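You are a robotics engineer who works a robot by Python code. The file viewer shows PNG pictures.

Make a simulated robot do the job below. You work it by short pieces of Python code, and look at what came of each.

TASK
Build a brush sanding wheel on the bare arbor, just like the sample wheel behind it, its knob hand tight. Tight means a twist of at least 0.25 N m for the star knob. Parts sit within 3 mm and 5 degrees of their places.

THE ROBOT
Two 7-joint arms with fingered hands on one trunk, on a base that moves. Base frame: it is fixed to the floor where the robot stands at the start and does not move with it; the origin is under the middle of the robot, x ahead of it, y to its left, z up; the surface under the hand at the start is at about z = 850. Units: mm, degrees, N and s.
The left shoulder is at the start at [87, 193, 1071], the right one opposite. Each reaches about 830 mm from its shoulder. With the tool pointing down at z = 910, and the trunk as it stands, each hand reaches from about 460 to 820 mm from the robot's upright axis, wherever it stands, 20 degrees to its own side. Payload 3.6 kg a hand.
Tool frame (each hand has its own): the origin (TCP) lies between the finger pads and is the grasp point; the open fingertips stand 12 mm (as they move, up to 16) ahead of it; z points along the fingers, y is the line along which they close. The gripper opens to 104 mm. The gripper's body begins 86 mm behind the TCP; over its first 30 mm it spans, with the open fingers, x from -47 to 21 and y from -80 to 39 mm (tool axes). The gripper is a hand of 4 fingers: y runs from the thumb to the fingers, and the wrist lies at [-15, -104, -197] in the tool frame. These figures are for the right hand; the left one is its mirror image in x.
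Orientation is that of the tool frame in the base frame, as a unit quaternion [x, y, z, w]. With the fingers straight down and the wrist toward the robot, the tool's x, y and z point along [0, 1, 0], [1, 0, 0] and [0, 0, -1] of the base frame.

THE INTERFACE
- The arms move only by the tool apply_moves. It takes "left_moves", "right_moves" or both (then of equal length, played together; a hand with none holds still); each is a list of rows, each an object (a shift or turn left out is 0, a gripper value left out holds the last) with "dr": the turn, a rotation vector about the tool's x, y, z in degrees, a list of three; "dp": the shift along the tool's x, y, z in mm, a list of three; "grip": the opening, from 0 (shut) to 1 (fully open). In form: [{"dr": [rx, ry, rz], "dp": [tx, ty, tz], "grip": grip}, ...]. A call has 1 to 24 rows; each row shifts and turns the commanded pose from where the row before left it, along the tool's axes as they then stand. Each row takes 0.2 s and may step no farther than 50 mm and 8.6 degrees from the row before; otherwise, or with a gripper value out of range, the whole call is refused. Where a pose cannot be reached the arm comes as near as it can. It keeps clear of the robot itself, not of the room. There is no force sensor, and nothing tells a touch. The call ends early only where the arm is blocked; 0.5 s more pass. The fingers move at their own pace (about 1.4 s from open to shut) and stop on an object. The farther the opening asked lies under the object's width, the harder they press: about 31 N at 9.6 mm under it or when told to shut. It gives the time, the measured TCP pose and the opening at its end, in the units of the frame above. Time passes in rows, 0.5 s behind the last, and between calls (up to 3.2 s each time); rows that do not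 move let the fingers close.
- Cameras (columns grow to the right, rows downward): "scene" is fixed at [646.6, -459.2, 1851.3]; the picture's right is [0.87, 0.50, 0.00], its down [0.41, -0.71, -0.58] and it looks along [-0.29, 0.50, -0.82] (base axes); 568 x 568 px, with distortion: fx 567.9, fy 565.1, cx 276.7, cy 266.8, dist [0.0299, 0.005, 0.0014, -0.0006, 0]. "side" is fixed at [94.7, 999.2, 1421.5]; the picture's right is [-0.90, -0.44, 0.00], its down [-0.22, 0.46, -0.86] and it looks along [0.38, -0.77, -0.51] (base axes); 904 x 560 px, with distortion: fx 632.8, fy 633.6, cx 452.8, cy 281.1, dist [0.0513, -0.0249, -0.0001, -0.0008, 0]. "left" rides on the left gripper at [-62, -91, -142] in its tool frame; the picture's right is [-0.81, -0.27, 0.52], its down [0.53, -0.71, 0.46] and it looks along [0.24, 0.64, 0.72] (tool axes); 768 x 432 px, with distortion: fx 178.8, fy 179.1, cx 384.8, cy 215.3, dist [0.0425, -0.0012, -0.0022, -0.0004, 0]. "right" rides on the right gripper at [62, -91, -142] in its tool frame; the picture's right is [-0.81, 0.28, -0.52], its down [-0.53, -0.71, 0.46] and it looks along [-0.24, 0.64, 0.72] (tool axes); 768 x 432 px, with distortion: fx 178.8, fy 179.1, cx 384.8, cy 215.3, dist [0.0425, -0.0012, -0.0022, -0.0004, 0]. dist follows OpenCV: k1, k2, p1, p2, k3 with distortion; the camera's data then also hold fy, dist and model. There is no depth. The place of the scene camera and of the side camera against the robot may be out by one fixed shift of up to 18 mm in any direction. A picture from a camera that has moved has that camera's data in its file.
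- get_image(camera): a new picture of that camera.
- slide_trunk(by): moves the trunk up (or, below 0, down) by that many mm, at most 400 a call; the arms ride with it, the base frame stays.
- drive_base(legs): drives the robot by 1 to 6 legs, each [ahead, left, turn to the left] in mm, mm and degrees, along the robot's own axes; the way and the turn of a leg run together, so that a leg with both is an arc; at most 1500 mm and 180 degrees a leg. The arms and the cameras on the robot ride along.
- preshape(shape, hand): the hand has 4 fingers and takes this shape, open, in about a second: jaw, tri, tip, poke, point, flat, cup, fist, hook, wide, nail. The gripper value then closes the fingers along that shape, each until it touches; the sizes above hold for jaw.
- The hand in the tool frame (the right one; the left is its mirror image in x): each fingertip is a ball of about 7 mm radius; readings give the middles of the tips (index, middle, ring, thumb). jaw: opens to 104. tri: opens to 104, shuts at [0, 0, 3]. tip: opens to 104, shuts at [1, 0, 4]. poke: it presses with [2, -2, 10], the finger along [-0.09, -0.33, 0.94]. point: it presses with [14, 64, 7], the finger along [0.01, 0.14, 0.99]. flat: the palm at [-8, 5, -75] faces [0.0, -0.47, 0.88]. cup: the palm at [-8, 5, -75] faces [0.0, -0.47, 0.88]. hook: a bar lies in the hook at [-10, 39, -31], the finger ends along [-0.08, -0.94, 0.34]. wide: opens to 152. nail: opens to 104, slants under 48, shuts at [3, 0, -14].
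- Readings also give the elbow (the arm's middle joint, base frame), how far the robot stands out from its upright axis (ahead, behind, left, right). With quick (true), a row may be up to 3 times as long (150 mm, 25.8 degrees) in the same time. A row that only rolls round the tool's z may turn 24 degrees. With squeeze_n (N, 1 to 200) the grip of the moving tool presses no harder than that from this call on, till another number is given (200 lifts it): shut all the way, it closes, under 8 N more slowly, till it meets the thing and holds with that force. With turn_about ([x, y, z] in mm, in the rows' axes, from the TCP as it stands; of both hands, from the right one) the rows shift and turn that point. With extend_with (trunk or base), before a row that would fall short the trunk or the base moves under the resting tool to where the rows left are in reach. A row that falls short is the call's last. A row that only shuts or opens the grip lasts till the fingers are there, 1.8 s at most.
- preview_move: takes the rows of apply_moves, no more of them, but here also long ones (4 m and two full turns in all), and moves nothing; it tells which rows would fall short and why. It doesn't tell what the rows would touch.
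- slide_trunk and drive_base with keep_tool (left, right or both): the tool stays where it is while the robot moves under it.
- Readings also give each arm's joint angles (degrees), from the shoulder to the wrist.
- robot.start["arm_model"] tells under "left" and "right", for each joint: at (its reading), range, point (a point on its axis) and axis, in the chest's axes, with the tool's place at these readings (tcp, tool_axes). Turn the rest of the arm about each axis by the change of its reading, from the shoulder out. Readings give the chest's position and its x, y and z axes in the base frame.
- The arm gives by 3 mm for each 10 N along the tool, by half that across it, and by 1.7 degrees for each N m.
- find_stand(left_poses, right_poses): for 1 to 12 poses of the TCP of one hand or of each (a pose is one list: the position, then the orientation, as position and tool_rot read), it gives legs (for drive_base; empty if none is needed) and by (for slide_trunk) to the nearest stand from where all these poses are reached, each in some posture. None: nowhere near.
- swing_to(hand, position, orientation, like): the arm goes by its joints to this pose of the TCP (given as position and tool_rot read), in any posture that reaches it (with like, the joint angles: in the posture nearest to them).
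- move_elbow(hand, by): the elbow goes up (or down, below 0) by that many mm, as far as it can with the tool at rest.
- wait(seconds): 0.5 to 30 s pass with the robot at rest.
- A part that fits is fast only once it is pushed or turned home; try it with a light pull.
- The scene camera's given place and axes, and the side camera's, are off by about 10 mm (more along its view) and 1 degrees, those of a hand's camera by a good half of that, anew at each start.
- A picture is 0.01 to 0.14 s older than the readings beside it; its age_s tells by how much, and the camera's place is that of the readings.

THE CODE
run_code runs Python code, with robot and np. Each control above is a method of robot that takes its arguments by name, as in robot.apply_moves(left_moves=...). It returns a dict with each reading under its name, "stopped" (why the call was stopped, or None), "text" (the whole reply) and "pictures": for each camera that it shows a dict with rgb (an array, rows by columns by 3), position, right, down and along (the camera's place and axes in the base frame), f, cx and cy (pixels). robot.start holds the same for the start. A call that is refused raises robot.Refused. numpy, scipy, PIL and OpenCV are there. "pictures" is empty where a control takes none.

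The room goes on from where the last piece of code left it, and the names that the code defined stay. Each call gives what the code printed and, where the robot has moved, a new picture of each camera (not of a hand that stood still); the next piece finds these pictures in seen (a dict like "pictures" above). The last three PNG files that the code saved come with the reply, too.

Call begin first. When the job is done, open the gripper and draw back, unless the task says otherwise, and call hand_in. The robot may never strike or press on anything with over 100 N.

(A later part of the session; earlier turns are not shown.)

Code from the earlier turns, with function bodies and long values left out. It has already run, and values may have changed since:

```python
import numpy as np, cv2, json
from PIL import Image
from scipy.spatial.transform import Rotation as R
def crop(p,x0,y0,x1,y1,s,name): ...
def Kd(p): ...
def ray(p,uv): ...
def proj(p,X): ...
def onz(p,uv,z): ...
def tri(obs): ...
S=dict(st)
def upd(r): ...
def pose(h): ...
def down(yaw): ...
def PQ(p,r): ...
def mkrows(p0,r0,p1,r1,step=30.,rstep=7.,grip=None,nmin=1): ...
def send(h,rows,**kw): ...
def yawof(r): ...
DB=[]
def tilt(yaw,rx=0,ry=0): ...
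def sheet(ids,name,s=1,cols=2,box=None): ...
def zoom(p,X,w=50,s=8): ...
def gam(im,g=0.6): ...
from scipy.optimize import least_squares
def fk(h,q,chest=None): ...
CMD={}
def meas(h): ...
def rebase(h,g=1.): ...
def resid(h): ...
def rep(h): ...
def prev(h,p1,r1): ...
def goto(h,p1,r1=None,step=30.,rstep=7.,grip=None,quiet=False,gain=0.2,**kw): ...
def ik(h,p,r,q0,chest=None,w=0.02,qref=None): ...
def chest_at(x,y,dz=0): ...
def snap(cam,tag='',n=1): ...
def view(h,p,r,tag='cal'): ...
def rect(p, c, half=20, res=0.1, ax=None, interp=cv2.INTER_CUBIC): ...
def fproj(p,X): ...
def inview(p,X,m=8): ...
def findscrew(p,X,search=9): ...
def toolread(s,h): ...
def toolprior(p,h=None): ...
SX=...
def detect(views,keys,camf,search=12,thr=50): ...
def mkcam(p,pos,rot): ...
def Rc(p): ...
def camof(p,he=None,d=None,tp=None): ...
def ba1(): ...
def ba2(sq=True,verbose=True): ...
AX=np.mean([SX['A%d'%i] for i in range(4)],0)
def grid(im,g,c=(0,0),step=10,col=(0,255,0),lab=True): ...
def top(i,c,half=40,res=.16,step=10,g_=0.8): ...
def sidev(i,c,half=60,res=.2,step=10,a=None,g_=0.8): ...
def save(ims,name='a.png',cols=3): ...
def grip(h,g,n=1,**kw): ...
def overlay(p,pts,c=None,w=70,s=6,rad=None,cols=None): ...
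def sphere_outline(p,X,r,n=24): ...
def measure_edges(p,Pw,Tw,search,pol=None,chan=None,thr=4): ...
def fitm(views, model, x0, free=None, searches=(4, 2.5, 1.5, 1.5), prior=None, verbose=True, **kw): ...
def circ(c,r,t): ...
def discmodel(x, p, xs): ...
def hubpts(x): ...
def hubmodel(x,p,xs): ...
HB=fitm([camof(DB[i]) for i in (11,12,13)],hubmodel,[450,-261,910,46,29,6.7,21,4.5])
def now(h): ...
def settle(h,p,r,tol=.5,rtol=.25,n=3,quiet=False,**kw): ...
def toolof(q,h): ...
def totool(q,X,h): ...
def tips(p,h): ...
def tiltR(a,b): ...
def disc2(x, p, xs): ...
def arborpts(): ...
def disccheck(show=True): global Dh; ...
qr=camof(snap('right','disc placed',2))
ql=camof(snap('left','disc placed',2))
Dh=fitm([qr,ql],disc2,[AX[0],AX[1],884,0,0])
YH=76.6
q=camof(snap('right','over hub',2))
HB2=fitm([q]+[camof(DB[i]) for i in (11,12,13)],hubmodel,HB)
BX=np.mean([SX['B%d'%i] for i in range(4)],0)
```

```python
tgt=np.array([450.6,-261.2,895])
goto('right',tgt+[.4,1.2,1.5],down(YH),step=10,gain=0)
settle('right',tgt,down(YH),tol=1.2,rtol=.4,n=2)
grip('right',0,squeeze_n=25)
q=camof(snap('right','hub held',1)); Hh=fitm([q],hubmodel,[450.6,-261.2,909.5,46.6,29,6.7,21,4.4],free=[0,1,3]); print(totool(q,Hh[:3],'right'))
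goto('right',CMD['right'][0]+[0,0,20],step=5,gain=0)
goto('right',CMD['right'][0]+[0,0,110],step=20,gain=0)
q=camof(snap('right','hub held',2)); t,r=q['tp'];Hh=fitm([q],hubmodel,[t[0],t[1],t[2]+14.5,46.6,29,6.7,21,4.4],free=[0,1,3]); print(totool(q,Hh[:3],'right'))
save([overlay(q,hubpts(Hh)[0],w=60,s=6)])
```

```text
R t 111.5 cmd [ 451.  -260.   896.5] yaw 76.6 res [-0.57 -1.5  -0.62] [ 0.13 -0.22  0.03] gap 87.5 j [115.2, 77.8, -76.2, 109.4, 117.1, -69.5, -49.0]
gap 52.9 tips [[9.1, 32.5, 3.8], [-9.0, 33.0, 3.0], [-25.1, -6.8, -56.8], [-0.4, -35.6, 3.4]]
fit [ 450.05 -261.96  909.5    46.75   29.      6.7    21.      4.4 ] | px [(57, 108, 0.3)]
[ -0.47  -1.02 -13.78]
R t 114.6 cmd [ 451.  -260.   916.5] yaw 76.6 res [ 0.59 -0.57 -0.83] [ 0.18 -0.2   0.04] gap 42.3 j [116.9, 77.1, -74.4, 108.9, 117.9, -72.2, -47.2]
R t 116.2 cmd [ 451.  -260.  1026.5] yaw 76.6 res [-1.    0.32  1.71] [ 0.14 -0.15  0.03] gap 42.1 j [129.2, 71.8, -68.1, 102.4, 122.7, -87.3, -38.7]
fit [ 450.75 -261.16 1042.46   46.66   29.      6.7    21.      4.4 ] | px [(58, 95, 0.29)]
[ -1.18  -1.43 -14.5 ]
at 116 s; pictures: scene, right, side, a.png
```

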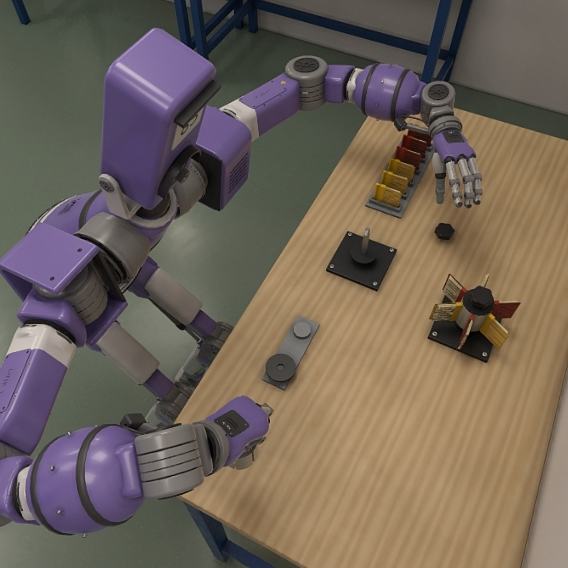

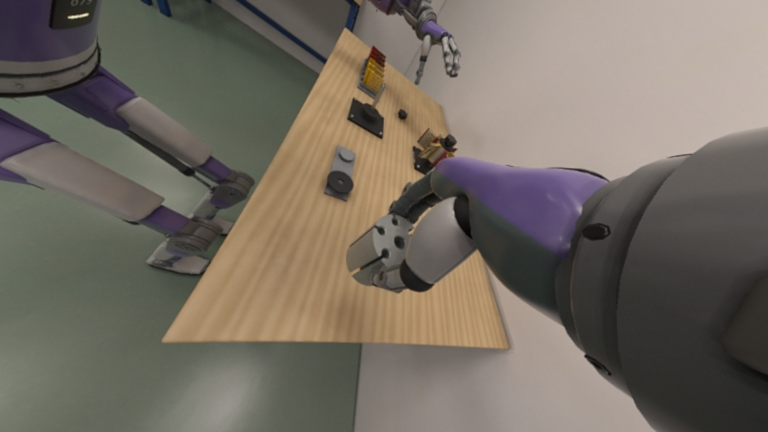

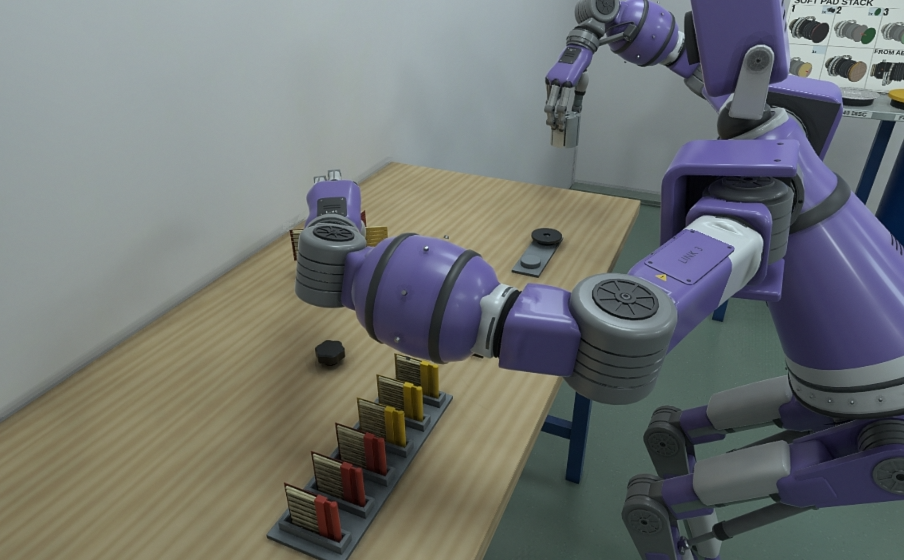

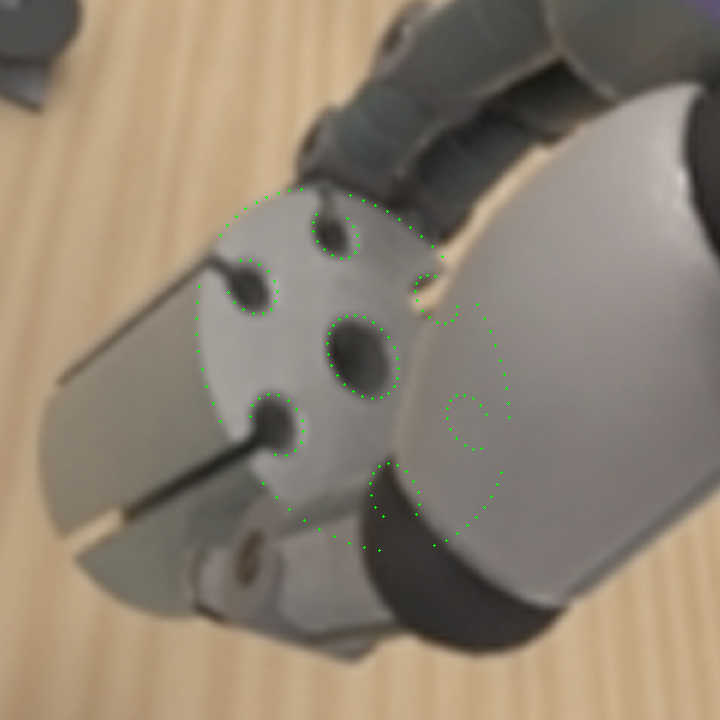

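```python
print(S['right_fingertips'])
YH2=62.3
goto('right',[AX[0],AX[1]-60,1035],down(YH2),step=25,gain=0)
goto('right',[AX[0],AX[1],1030],down(YH2),step=12,gain=0)
print(S['right_fingertips'])
qr=camof(snap('right','hub over',2));ql=camof(snap('left','hub over',2))
HH=60.
def hub3(x,p,xs): # cx,cy,ztop,phase,rx,ry,height
    Rs=tiltR(xs[4],xs[5]); cam=Rs.inv().apply(p['position']-xs[:3]); Ps=[];Ts=[]
    if cam[2]>15:
        a,b=hubpts([0,0,0,x[3],29,6.75,21,4.4]);Ps.append(a);Ts.append(b)
    tt=np.radians(xs[3]+np.array([a+b for a in range(0,360,60) for b in range(10,51,5)]))
    a,b=circ([0,0,-x[6]],29,tt); a0,_=circ([0,0,0],29,tt); near=((cam-a0)[:,:2]*a0[:,:2]).sum(1)>100
    Ps.append(a[near]);Ts.append(b[near])
    if cam[2]<=15: Ps.append(a0[near]);Ts.append(b[near])
    az=np.arctan2(cam[1],cam[0]); da=np.arccos(29/np.hypot(cam[0],cam[1]))
    for s in(-1,1):
        z=np.linspace(-3,-57,19); Ps.append(np.c_[29*np.cos(az+s*da)+0*z,29*np.sin(az+s*da)+0*z,z]);Ts.append(np.tile([0,0,1.],(len(z),1)))
    Rx=tiltR(x[4],x[5]); return Rx.apply(np.vstack(Ps))+x[:3],Rx.apply(np.vstack(Ts))
t,r=qr['tp']
Hh=fitm([qr,ql],hub3,[t[0],t[1]-1,t[2]+13,32.4,0,0,60]); print(totool(qr,Hh[:3],'right'))
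def hubbot(H): return H[:3]+tiltR(H[4],H[5]).apply([0,0,-H[6]])
print('bottom',hubbot(Hh),hubbot(Hh)[:2]-AX[:2])
save([overlay(qr,hub3(Hh,qr,Hh)[0],w=70,s=5),overlay(ql,np.vstack([hub3(Hh,ql,Hh)[0],arborpts()]),c=Hh[:3]-[0,0,40],w=175,s=2)])
```

```text
[[8.7, 29.3, 4.5], [-8.7, 29.9, 4.1], [-25.7, -4.6, -65.6], [-0.2, -32.6, 3.1]]
R t 120.5 cmd [ 437.74  199.25 1035.  ] yaw 62.3 res [-0.57  1.82 -0.04] [-0.22  0.26 -0.06] gap 41.5 j [146.4, 3.4, -83.8, 91.1, 94.3, -64.4, 31.1]
R t 122.0 cmd [ 437.74  259.25 1030.  ] yaw 62.3 res [ 0.76  1.06 -0.39] [-0.01 -0.12 -0.01] gap 41.4 j [146.0, -7.2, -84.5, 79.5, 93.1, -63.4, 29.9]
[[8.7, 29.3, 4.5], [-8.7, 29.9, 4.1], [-24.4, -4.4, -65.9], [0.0, -31.8, 2.7]]
fit [ 439.74  258.97 1042.97   33.37    0.24    1.54   59.87] | px [(59, 144, 0.37), (60, 139, 0.53)]
[ -1.91  -0.47 -13.16]
bottom [438.13 259.22 983.13] [ 0.39 -0.03]
at 122 s; pictures: scene, right, side, a.png
```

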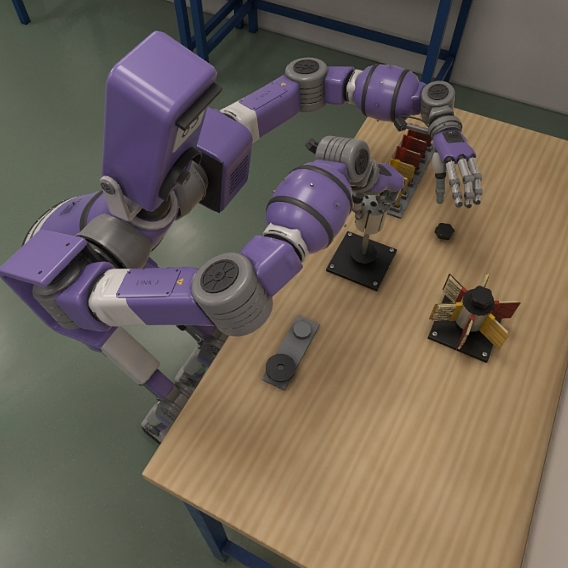

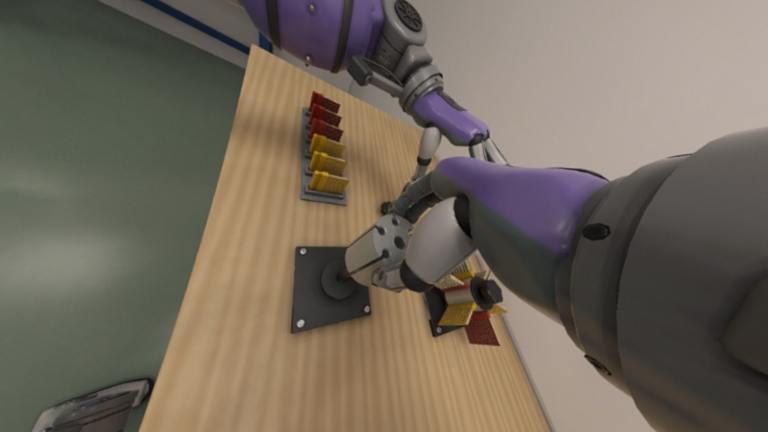

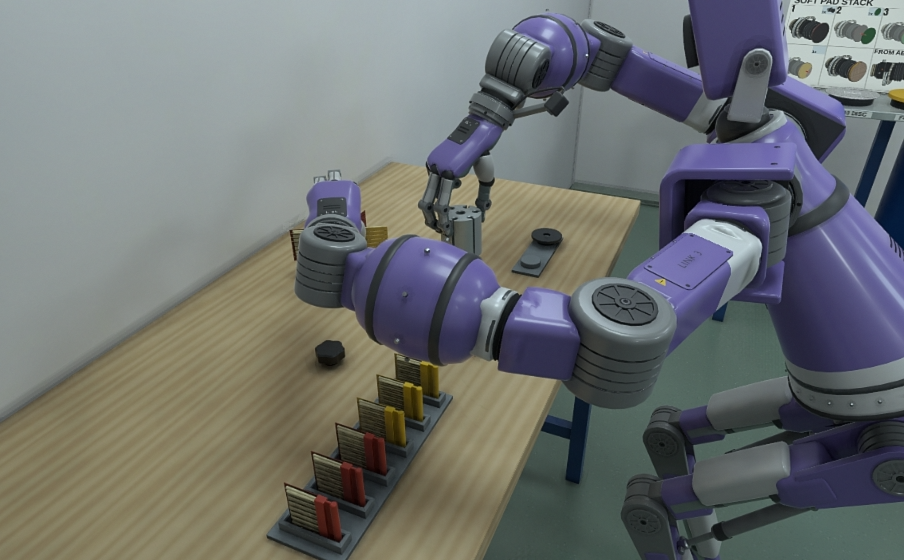

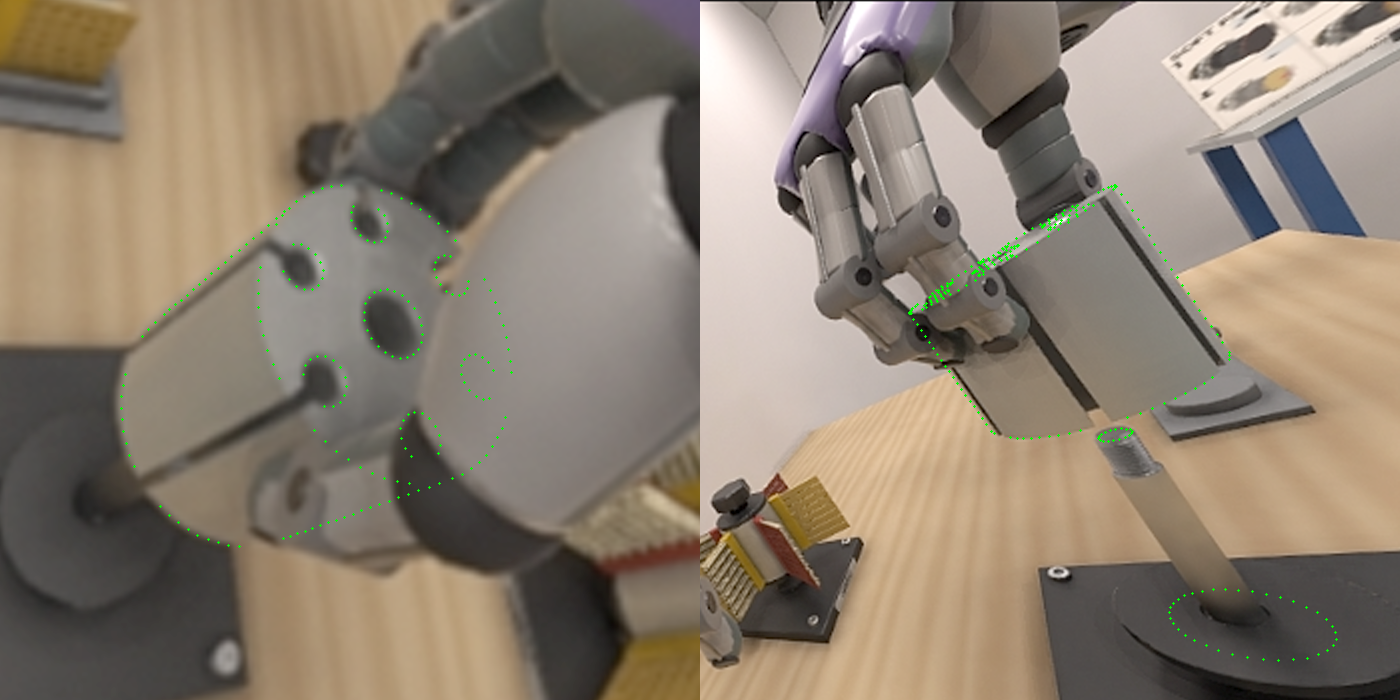

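```python
def refine(p,keys=('A0','A1','A2','A3'),verbose=False):
    p.pop('d',None); q=camof(p); ob=[]
    for k in keys:
        if inview(q,SX[k]):
            uv,s,_=findscrew(q,SX[k],2.5)
            if uv is not None and s>55 and np.linalg.norm(onz(q,uv,SX[k][2])-SX[k])<2.2: ob.append((k,uv))
    if ob:
        def f(d):
            c=camof(p,d=d); return np.concatenate([(fproj(c,SX[k])[0]-uv)/.3 for k,uv in ob]+[d[:3]/.4,d[3:]/.06])
        p['d']=least_squares(f,np.zeros(6),loss='soft_l1',f_scale=2).x
    if verbose: print('refine',p['id'],[k for k,_ in ob],p.get('d'))
    return camof(p)
def rotabout(h,pt,rv,shift=(0,0,0),**kw):
    p0,r0=CMD[h]; Rr=R.from_rotvec(rv,degrees=True); pt=np.array(pt,float)
    return goto(h,pt+Rr.apply(p0-pt)+np.array(shift),Rr*r0,gain=0,**kw)
def hubcheck(show=True):
    global Hh
    qr=refine(snap('right','hub',1));ql=refine(snap('left','hub',1)); t,r=qr['tp']
    c=t+r.apply(HinT)
    Hh=fitm([qr,ql],hub3,[c[0],c[1],c[2],Hh[3],Hh[4],Hh[5],60],free=range(6),verbose=False); print('hub',Hh,'in tool',totool(qr,Hh[:3],'right'),'bottom',hubbot(Hh),'off',hubbot(Hh)[:2]-AX[:2])
    if show: save([overlay(qr,hub3(Hh,qr,Hh)[0],w=70,s=5),overlay(ql,np.vstack([hub3(Hh,ql,Hh)[0],arborpts()]),c=Hh[:3]-[0,0,40],w=116,s=3)[:700,:700].repeat(1,0) if 0 else cv2.resize(overlay(ql,np.vstack([hub3(Hh,ql,Hh)[0],arborpts()]),c=Hh[:3]-[0,0,40],w=116,s=3),(700,700))])
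HinT=np.array([-1.9,-.5,-13.2])
rotabout('right',hubbot(Hh),[-Hh[4],-Hh[5],0],shift=[-.4,0,-14],step=5); Hh[4:6]=0
hubcheck()
```

```text
R t 122.9 cmd [ 436.08  259.45 1015.97] yaw 62.3 res [-1.34 -0.16 -0.25] [0.08 0.29 0.02] gap 40.9 j [145.3, -6.8, -85.9, 82.6, 90.3, -62.0, 32.6]
hub [ 437.22  257.26 1027.97   34.74    0.65    1.1    60.  ] in tool [ -3.01  -0.36 -12.68] bottom [436.06 257.94 967.99] off [-1.68 -1.31]
at 123 s; pictures: scene, right, side, a.png
```

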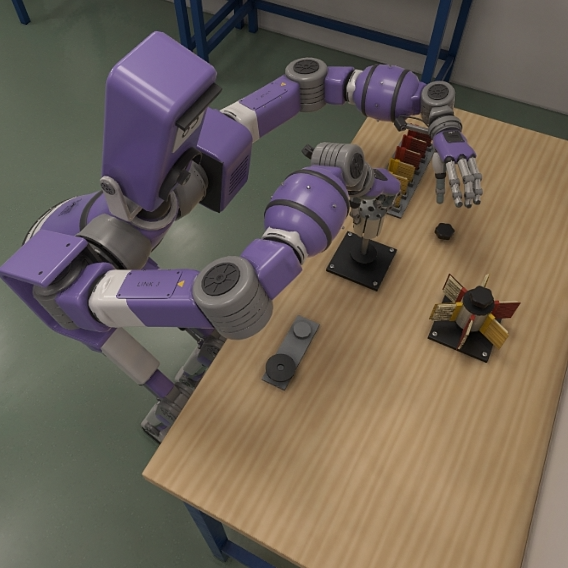

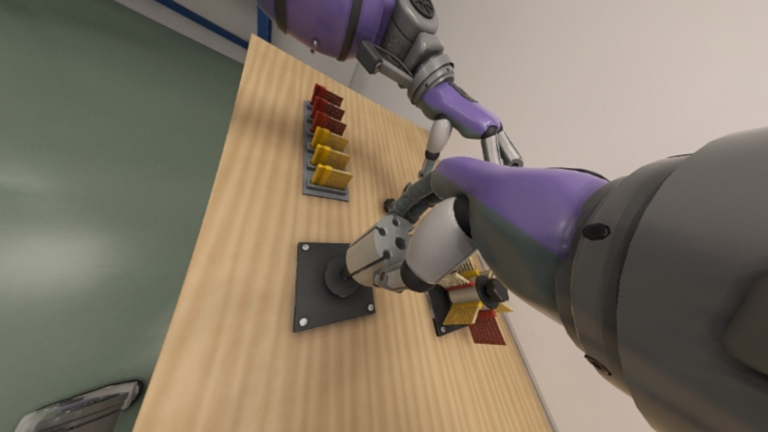

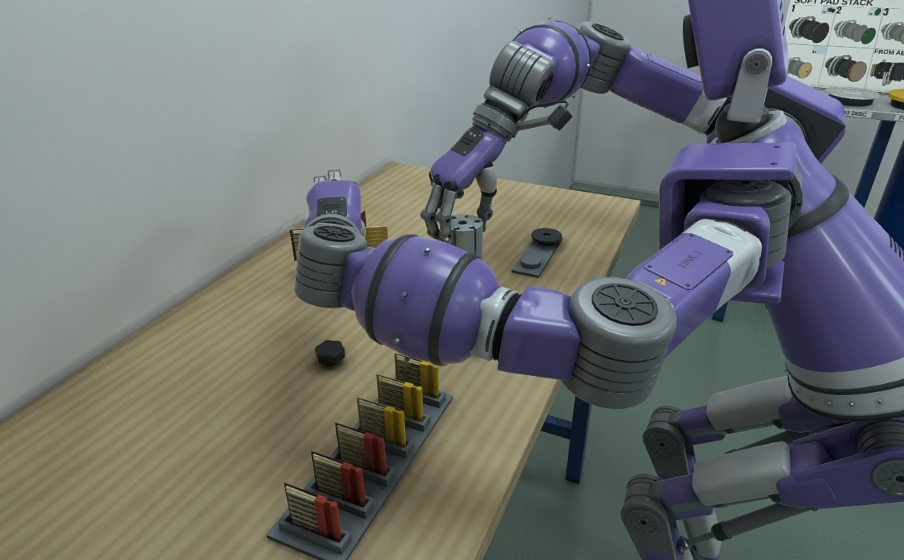

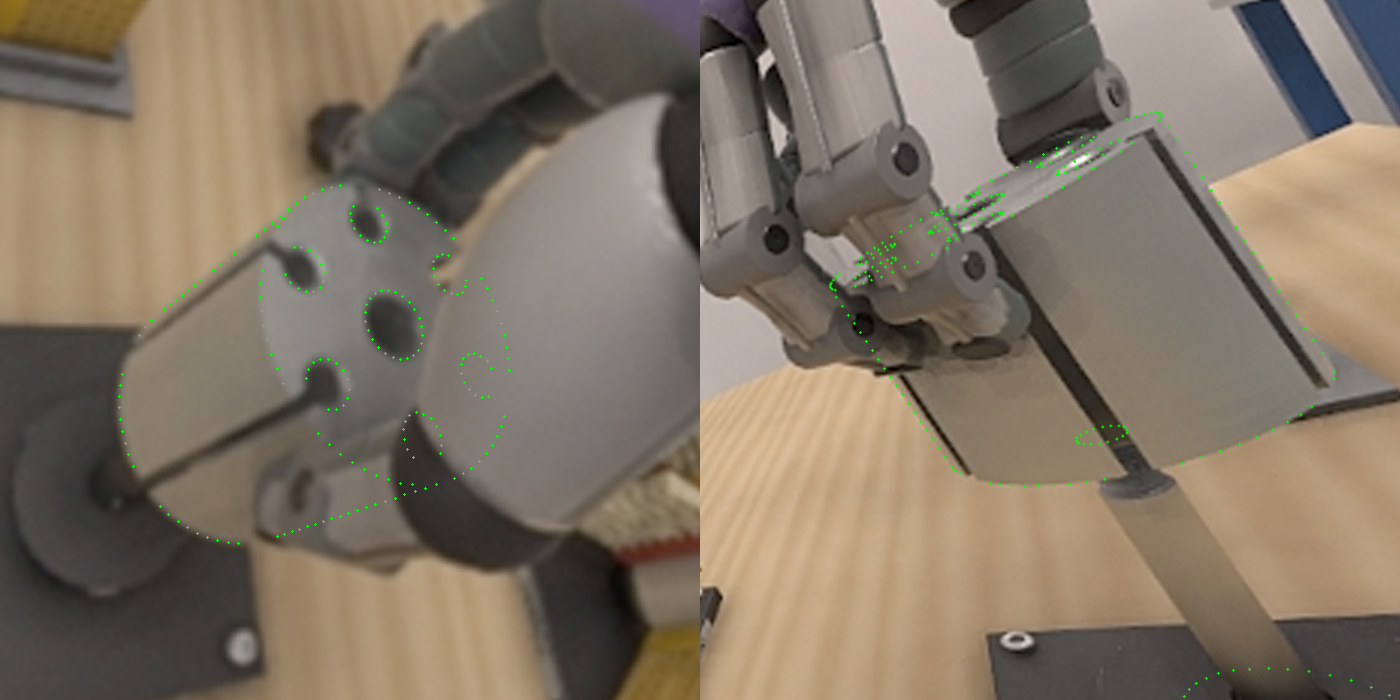

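```python
HinT=np.array([-3,-.4,-12.7])
def hubstep(dz,step=3):
    o=hubbot(Hh)[:2]-AX[:2]
    rotabout('right',hubbot(Hh),[-Hh[4]*.6,-Hh[5]*.6,0],shift=[-o[0],-o[1],dz],step=step); hubcheck()
    return np.linalg.norm(hubbot(Hh)[:2]-AX[:2])
for i in range(3):
    e=hubstep(0)
    if e<1.0: break
if e<1.0:
    hubstep(-13)
```

```text
R t 123.5 cmd [ 437.21  261.09 1015.96] yaw 62.3 res [-1.4   0.4  -0.95] [ 0.12 -0.12 -0.06] gap 40.9 j [145.7, -7.3, -86.2, 82.3, 89.6, -62.0, 32.7]
hub [ 438.07  259.24 1028.13   34.34    0.47    0.19   60.  ] in tool [ -2.79  -0.58 -12.93] bottom [437.86 259.73 968.13] off [0.12 0.48]
R t 125.0 cmd [ 436.99  260.84 1002.95] yaw 62.3 res [-1.59  1.27 -1.38] [-0.17 -0.21 -0.05] gap 40.9 j [144.7, -7.6, -87.4, 83.2, 88.1, -61.4, 33.7]
hub [ 437.46  260.17 1014.1    34.56    0.05   -0.27   60.  ] in tool [ -2.51  -0.7  -12.76] bottom [437.74 260.22 954.1 ] off [-0.    0.97]
at 125 s; pictures: scene, right, side, a.png
```

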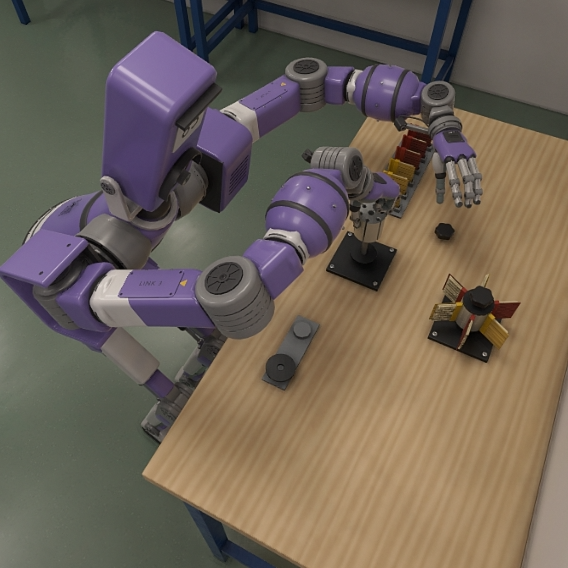

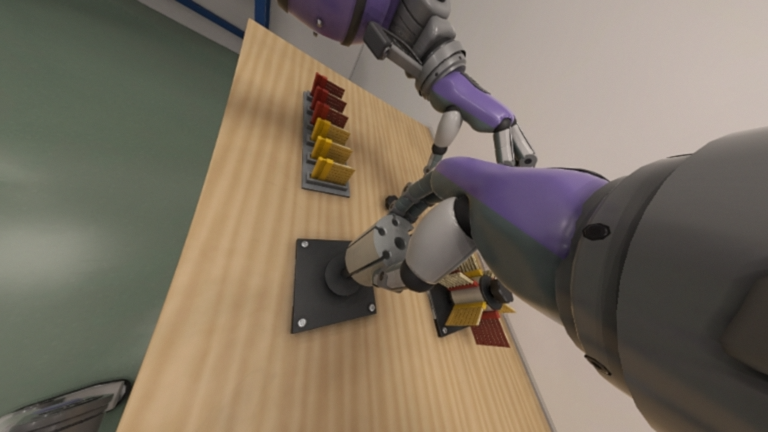

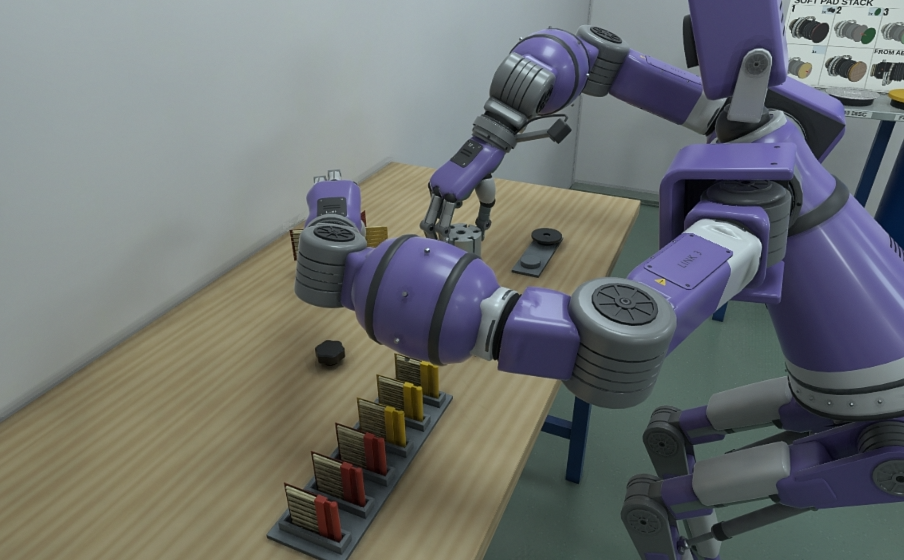

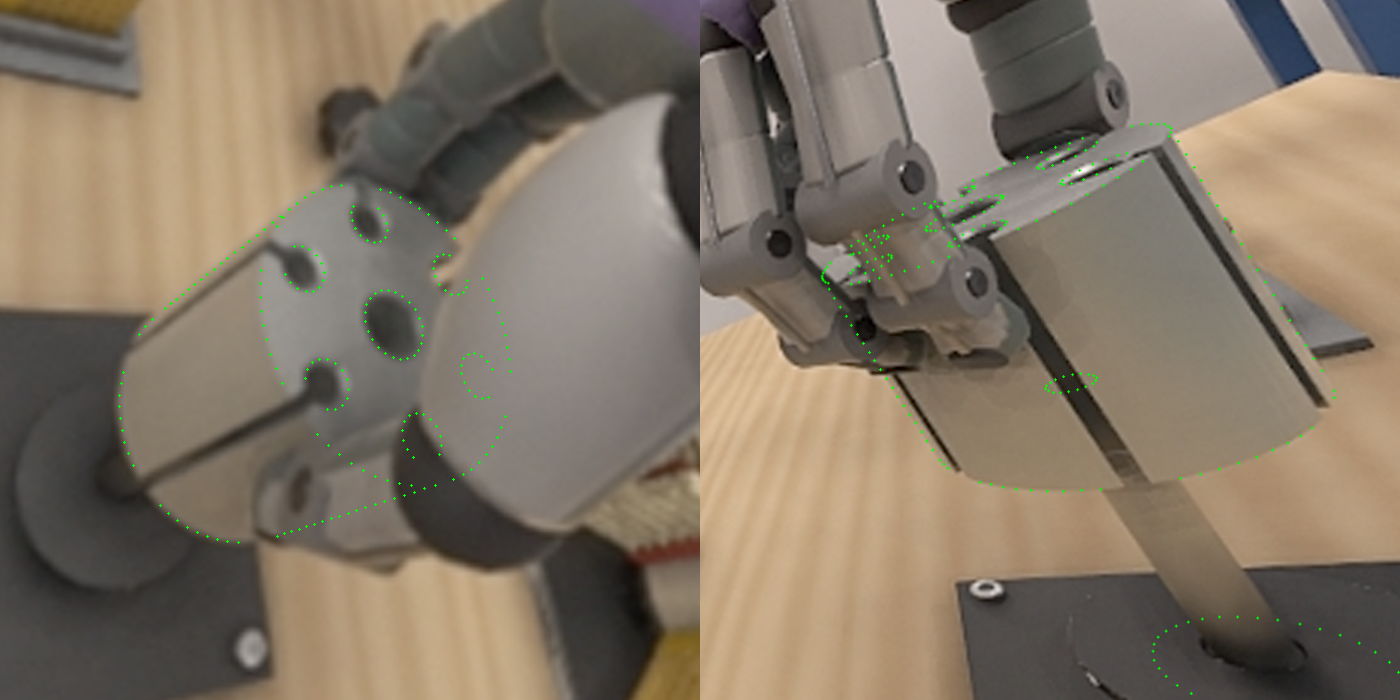

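```python
z0=hubbot(Hh)[2]; hubstep(-12,2)
if z0-hubbot(Hh)[2]>9:
    z0=hubbot(Hh)[2]; hubstep(-25,4)
    if z0-hubbot(Hh)[2]>21:
        z0=hubbot(Hh)[2]; hubstep(-(z0-890),4)
```

```text
R t 126.6 cmd [437.13 259.9  990.95] yaw 62.3 res [-0.05  0.95 -1.07] [-0.09 -0.4  -0.11] gap 40.9 j [144.4, -7.3, -88.9, 84.0, 87.5, -59.9, 34.5]
hub [ 438.44  258.87 1002.83   34.31    0.28    0.35   60.  ] in tool [ -2.5   -0.82 -12.91] bottom [438.07 259.16 942.83] off [ 0.33 -0.09]
R t 128.3 cmd [436.62 260.13 965.94] yaw 62.3 res [ 0.02  0.3  -0.89] [ 0.06 -0.21 -0.04] gap 40.9 j [142.1, -7.0, -90.9, 86.2, 84.2, -58.1, 36.7]
hub [437.95 258.44 977.55  34.11   0.69   0.52  60.  ] in tool [ -2.17  -0.78 -12.62] bottom [437.4  259.15 917.56] off [-0.34 -0.1 ]
R t 130.2 cmd [436.7  260.58 938.37] yaw 62.3 res [ 0.74  0.28 -1.57] [ 0.13 -0.05 -0.13] gap 40.2 j [139.7, -7.5, -92.9, 87.1, 80.7, -56.9, 38.6]
hub [438.05 259.45 948.46  33.59  -0.15   0.09  60.  ] in tool [ -1.77  -0.77 -12.  ] bottom [437.96 259.29 888.46] off [0.21 0.04]
at 130 s; pictures: scene, right, side, a.png
```

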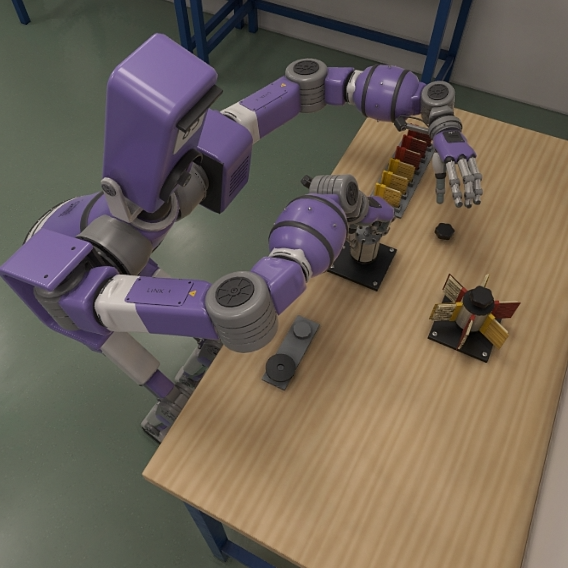

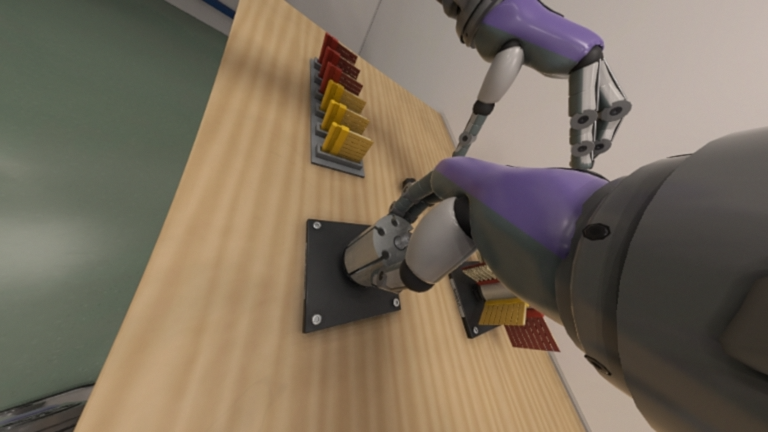

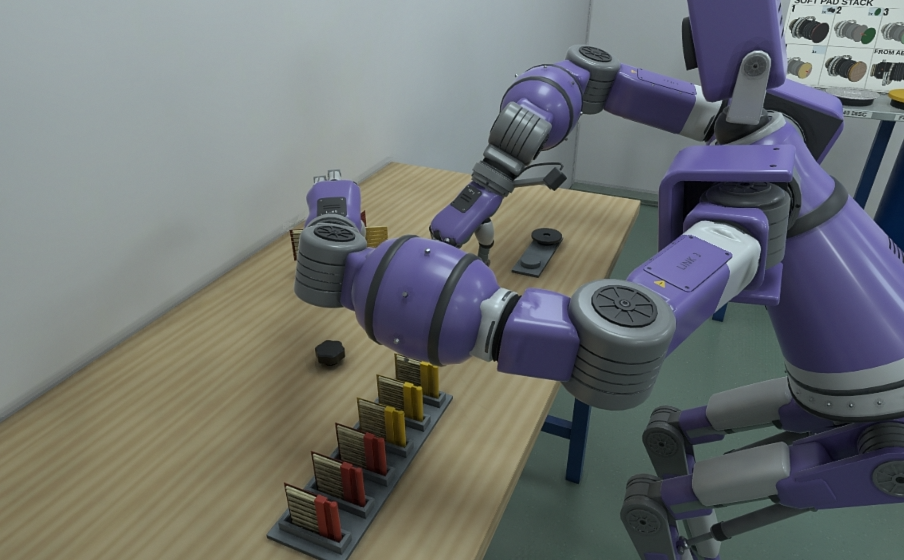

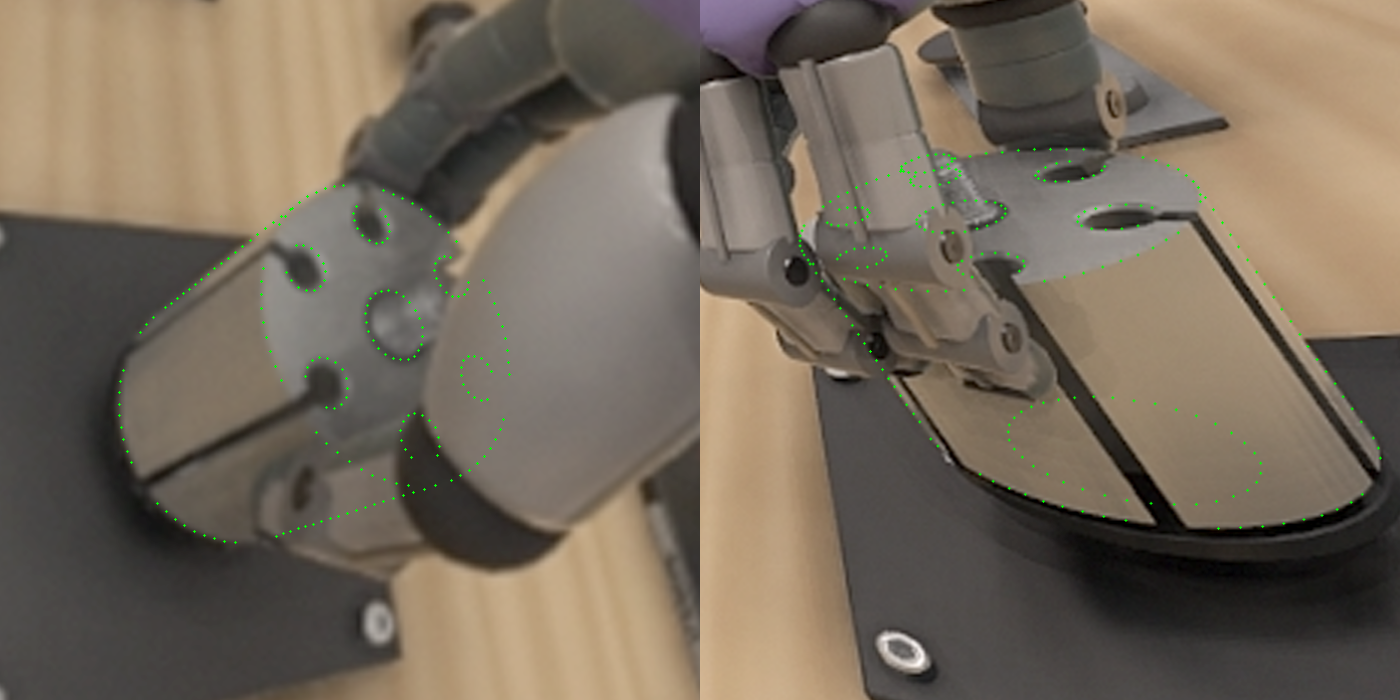

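```python
rotabout('right',hubbot(Hh),[0,0,-1.2],shift=[0,0,-4.5],step=1.5)
grip('right',.75)
goto('right',CMD['right'][0]+[0,0,70],step=12,gain=0)
goto('right',[470,215,1005],down(60),gain=0)
qr=refine(snap('right','hub placed',2));ql=refine(snap('left','hub placed',2))
Hh=fitm([qr,ql],hub3,[AX[0],AX[1],944,32.4,0,0,60])
save([overlay(qr,hub3(Hh,qr,Hh)[0],w=50,s=7),overlay(ql,hub3(Hh,ql,Hh)[0],c=Hh[:3]-[0,0,20],w=87,s=4)[:696,:696].copy()][:1]); save([overlay(ql,hub3(Hh,ql,Hh)[0],c=Hh[:3]-[0,0,20],w=100,s=5)],'b.png')
```

```text
R t 131.1 cmd [436.73 260.61 933.87] yaw 61.1 res [0.88 0.67 0.53] [ 0.19 -0.1   0.05] gap 40.2 j [139.7, -7.8, -93.3, 87.3, 79.7, -57.0, 40.5]
gap 80.5 tips [[8.9, 45.9, 4.3], [-9.2, 45.4, 4.0], [-25.7, -6.5, -56.1], [-0.7, -48.5, 2.7]]
R t 134.1 cmd [ 436.73  260.61 1003.87] yaw 61.1 res [-0.55  1.34 -0.96] [ 0.19 -0.12  0.03] gap 80.5 j [144.5, -8.0, -86.8, 83.1, 86.8, -62.7, 35.1]
R t 135.0 cmd [ 470.  215. 1005.] yaw 60.0 res [ 0.39  0.16 -1.74] [-0.05 -0.19  0.04] gap 80.5 j [141.1, 0.4, -85.5, 85.4, 88.8, -62.9, 29.9]
fit [437.67 259.5  944.74  32.81   0.06   0.18  59.82] | px [(73, 214, 0.18), (74, 181, 0.25)]
at 135 s; pictures: scene, right, side, a.png, b.png
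```

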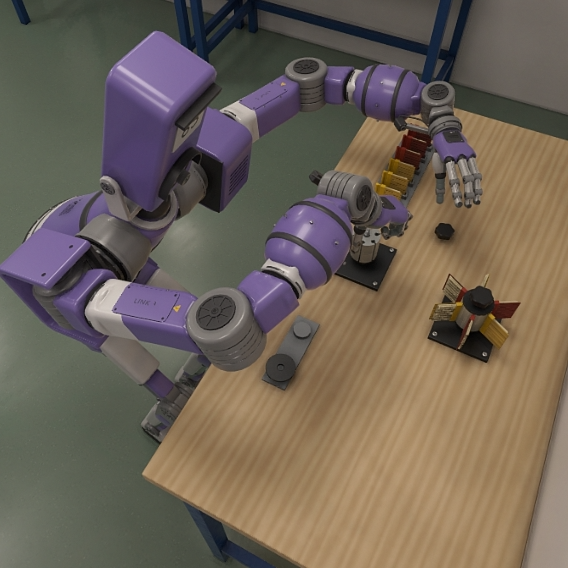

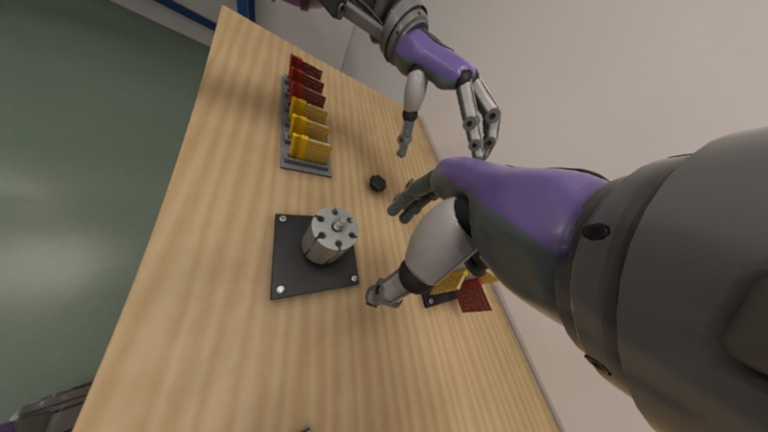

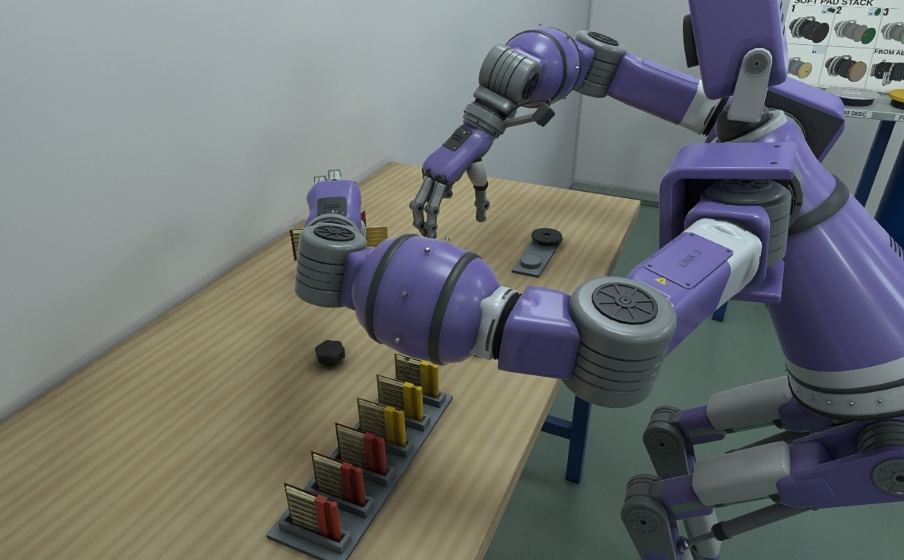

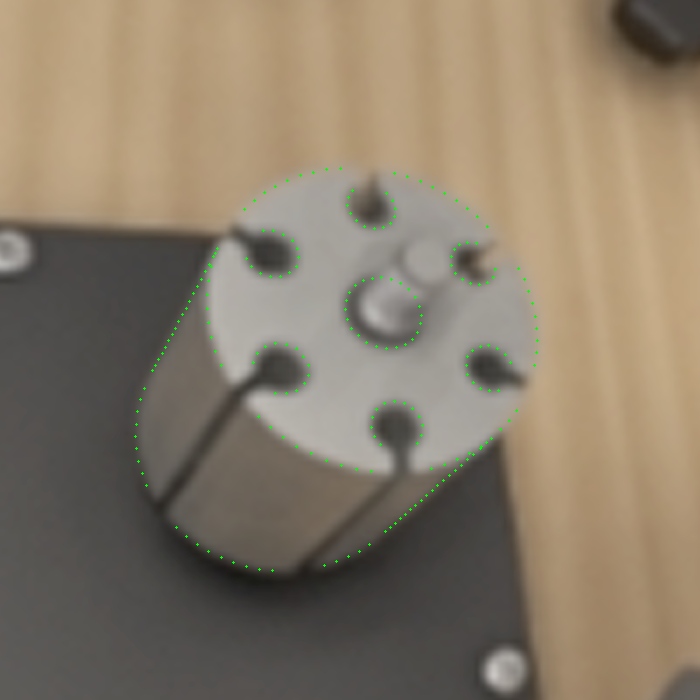

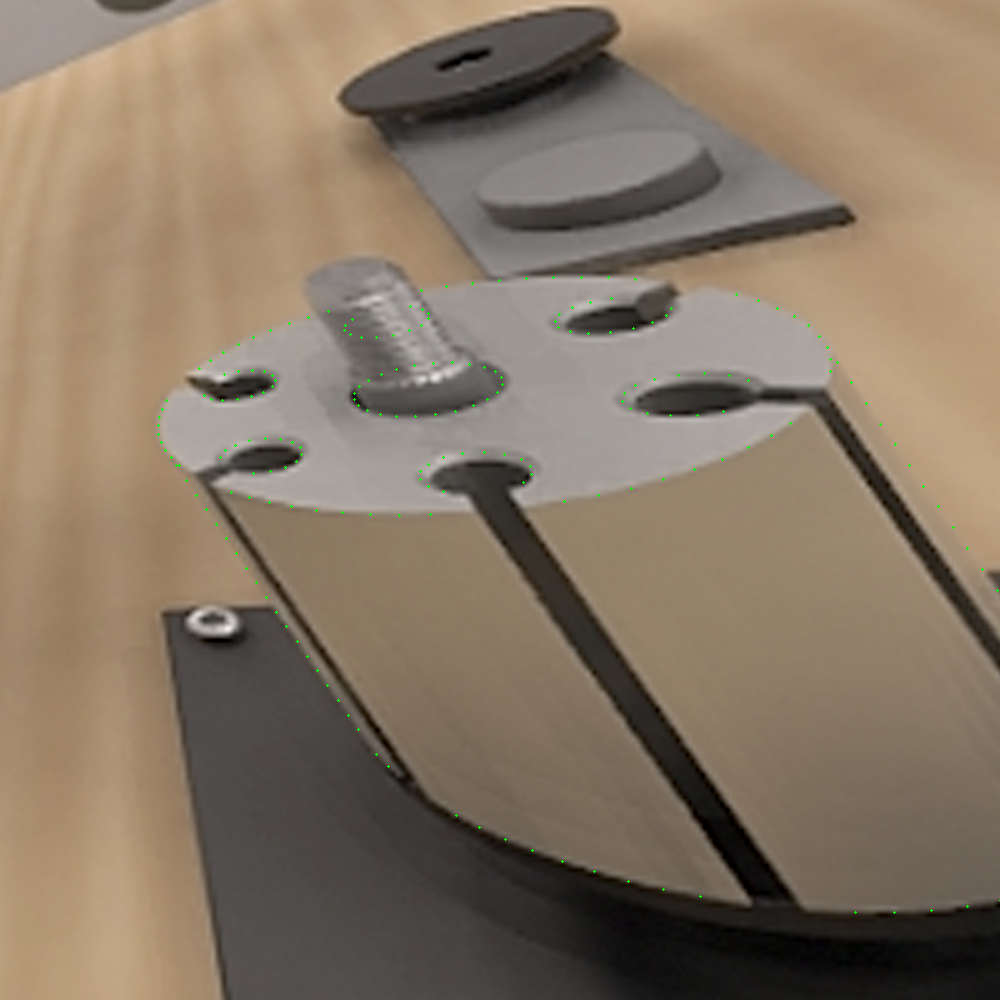

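```python
goto('right',[470,100,1020],down(60),gain=0)
goto('left',[520,400,1070],down(-60),gain=0)
save([top(i,[425,yy,912],45,.18,10) for i,yy in ((28,425),(34,425),(26,425),(31,522),(32,620),(32,570))],'a.png')
save([sidev(i,[425,425,890],45,.18,10,a=[np.cos(.042),np.sin(.042),0]) for i in (7,5,19,31,32,24)],'b.png')
```

```text
R t 136.3 cmd [ 470.  100. 1020.] yaw 60.0 res [-0.68 -0.26 -1.38] [-0.05 -0.21  0.01] gap 80.5 j [141.5, 21.1, -83.2, 103.1, 92.7, -65.1, 26.8]
L t 138.1 cmd [ 520.  400. 1070.] yaw -60.0 res [ 0.06  0.3  -0.75] [-0.11 -0.23  0.12] gap 103.7 j [-36.4, 113.5, 99.3, 66.4, 117.9, -96.4, -50.5]
at 138 s; pictures: scene, right, left, side, a.png, b.png
```

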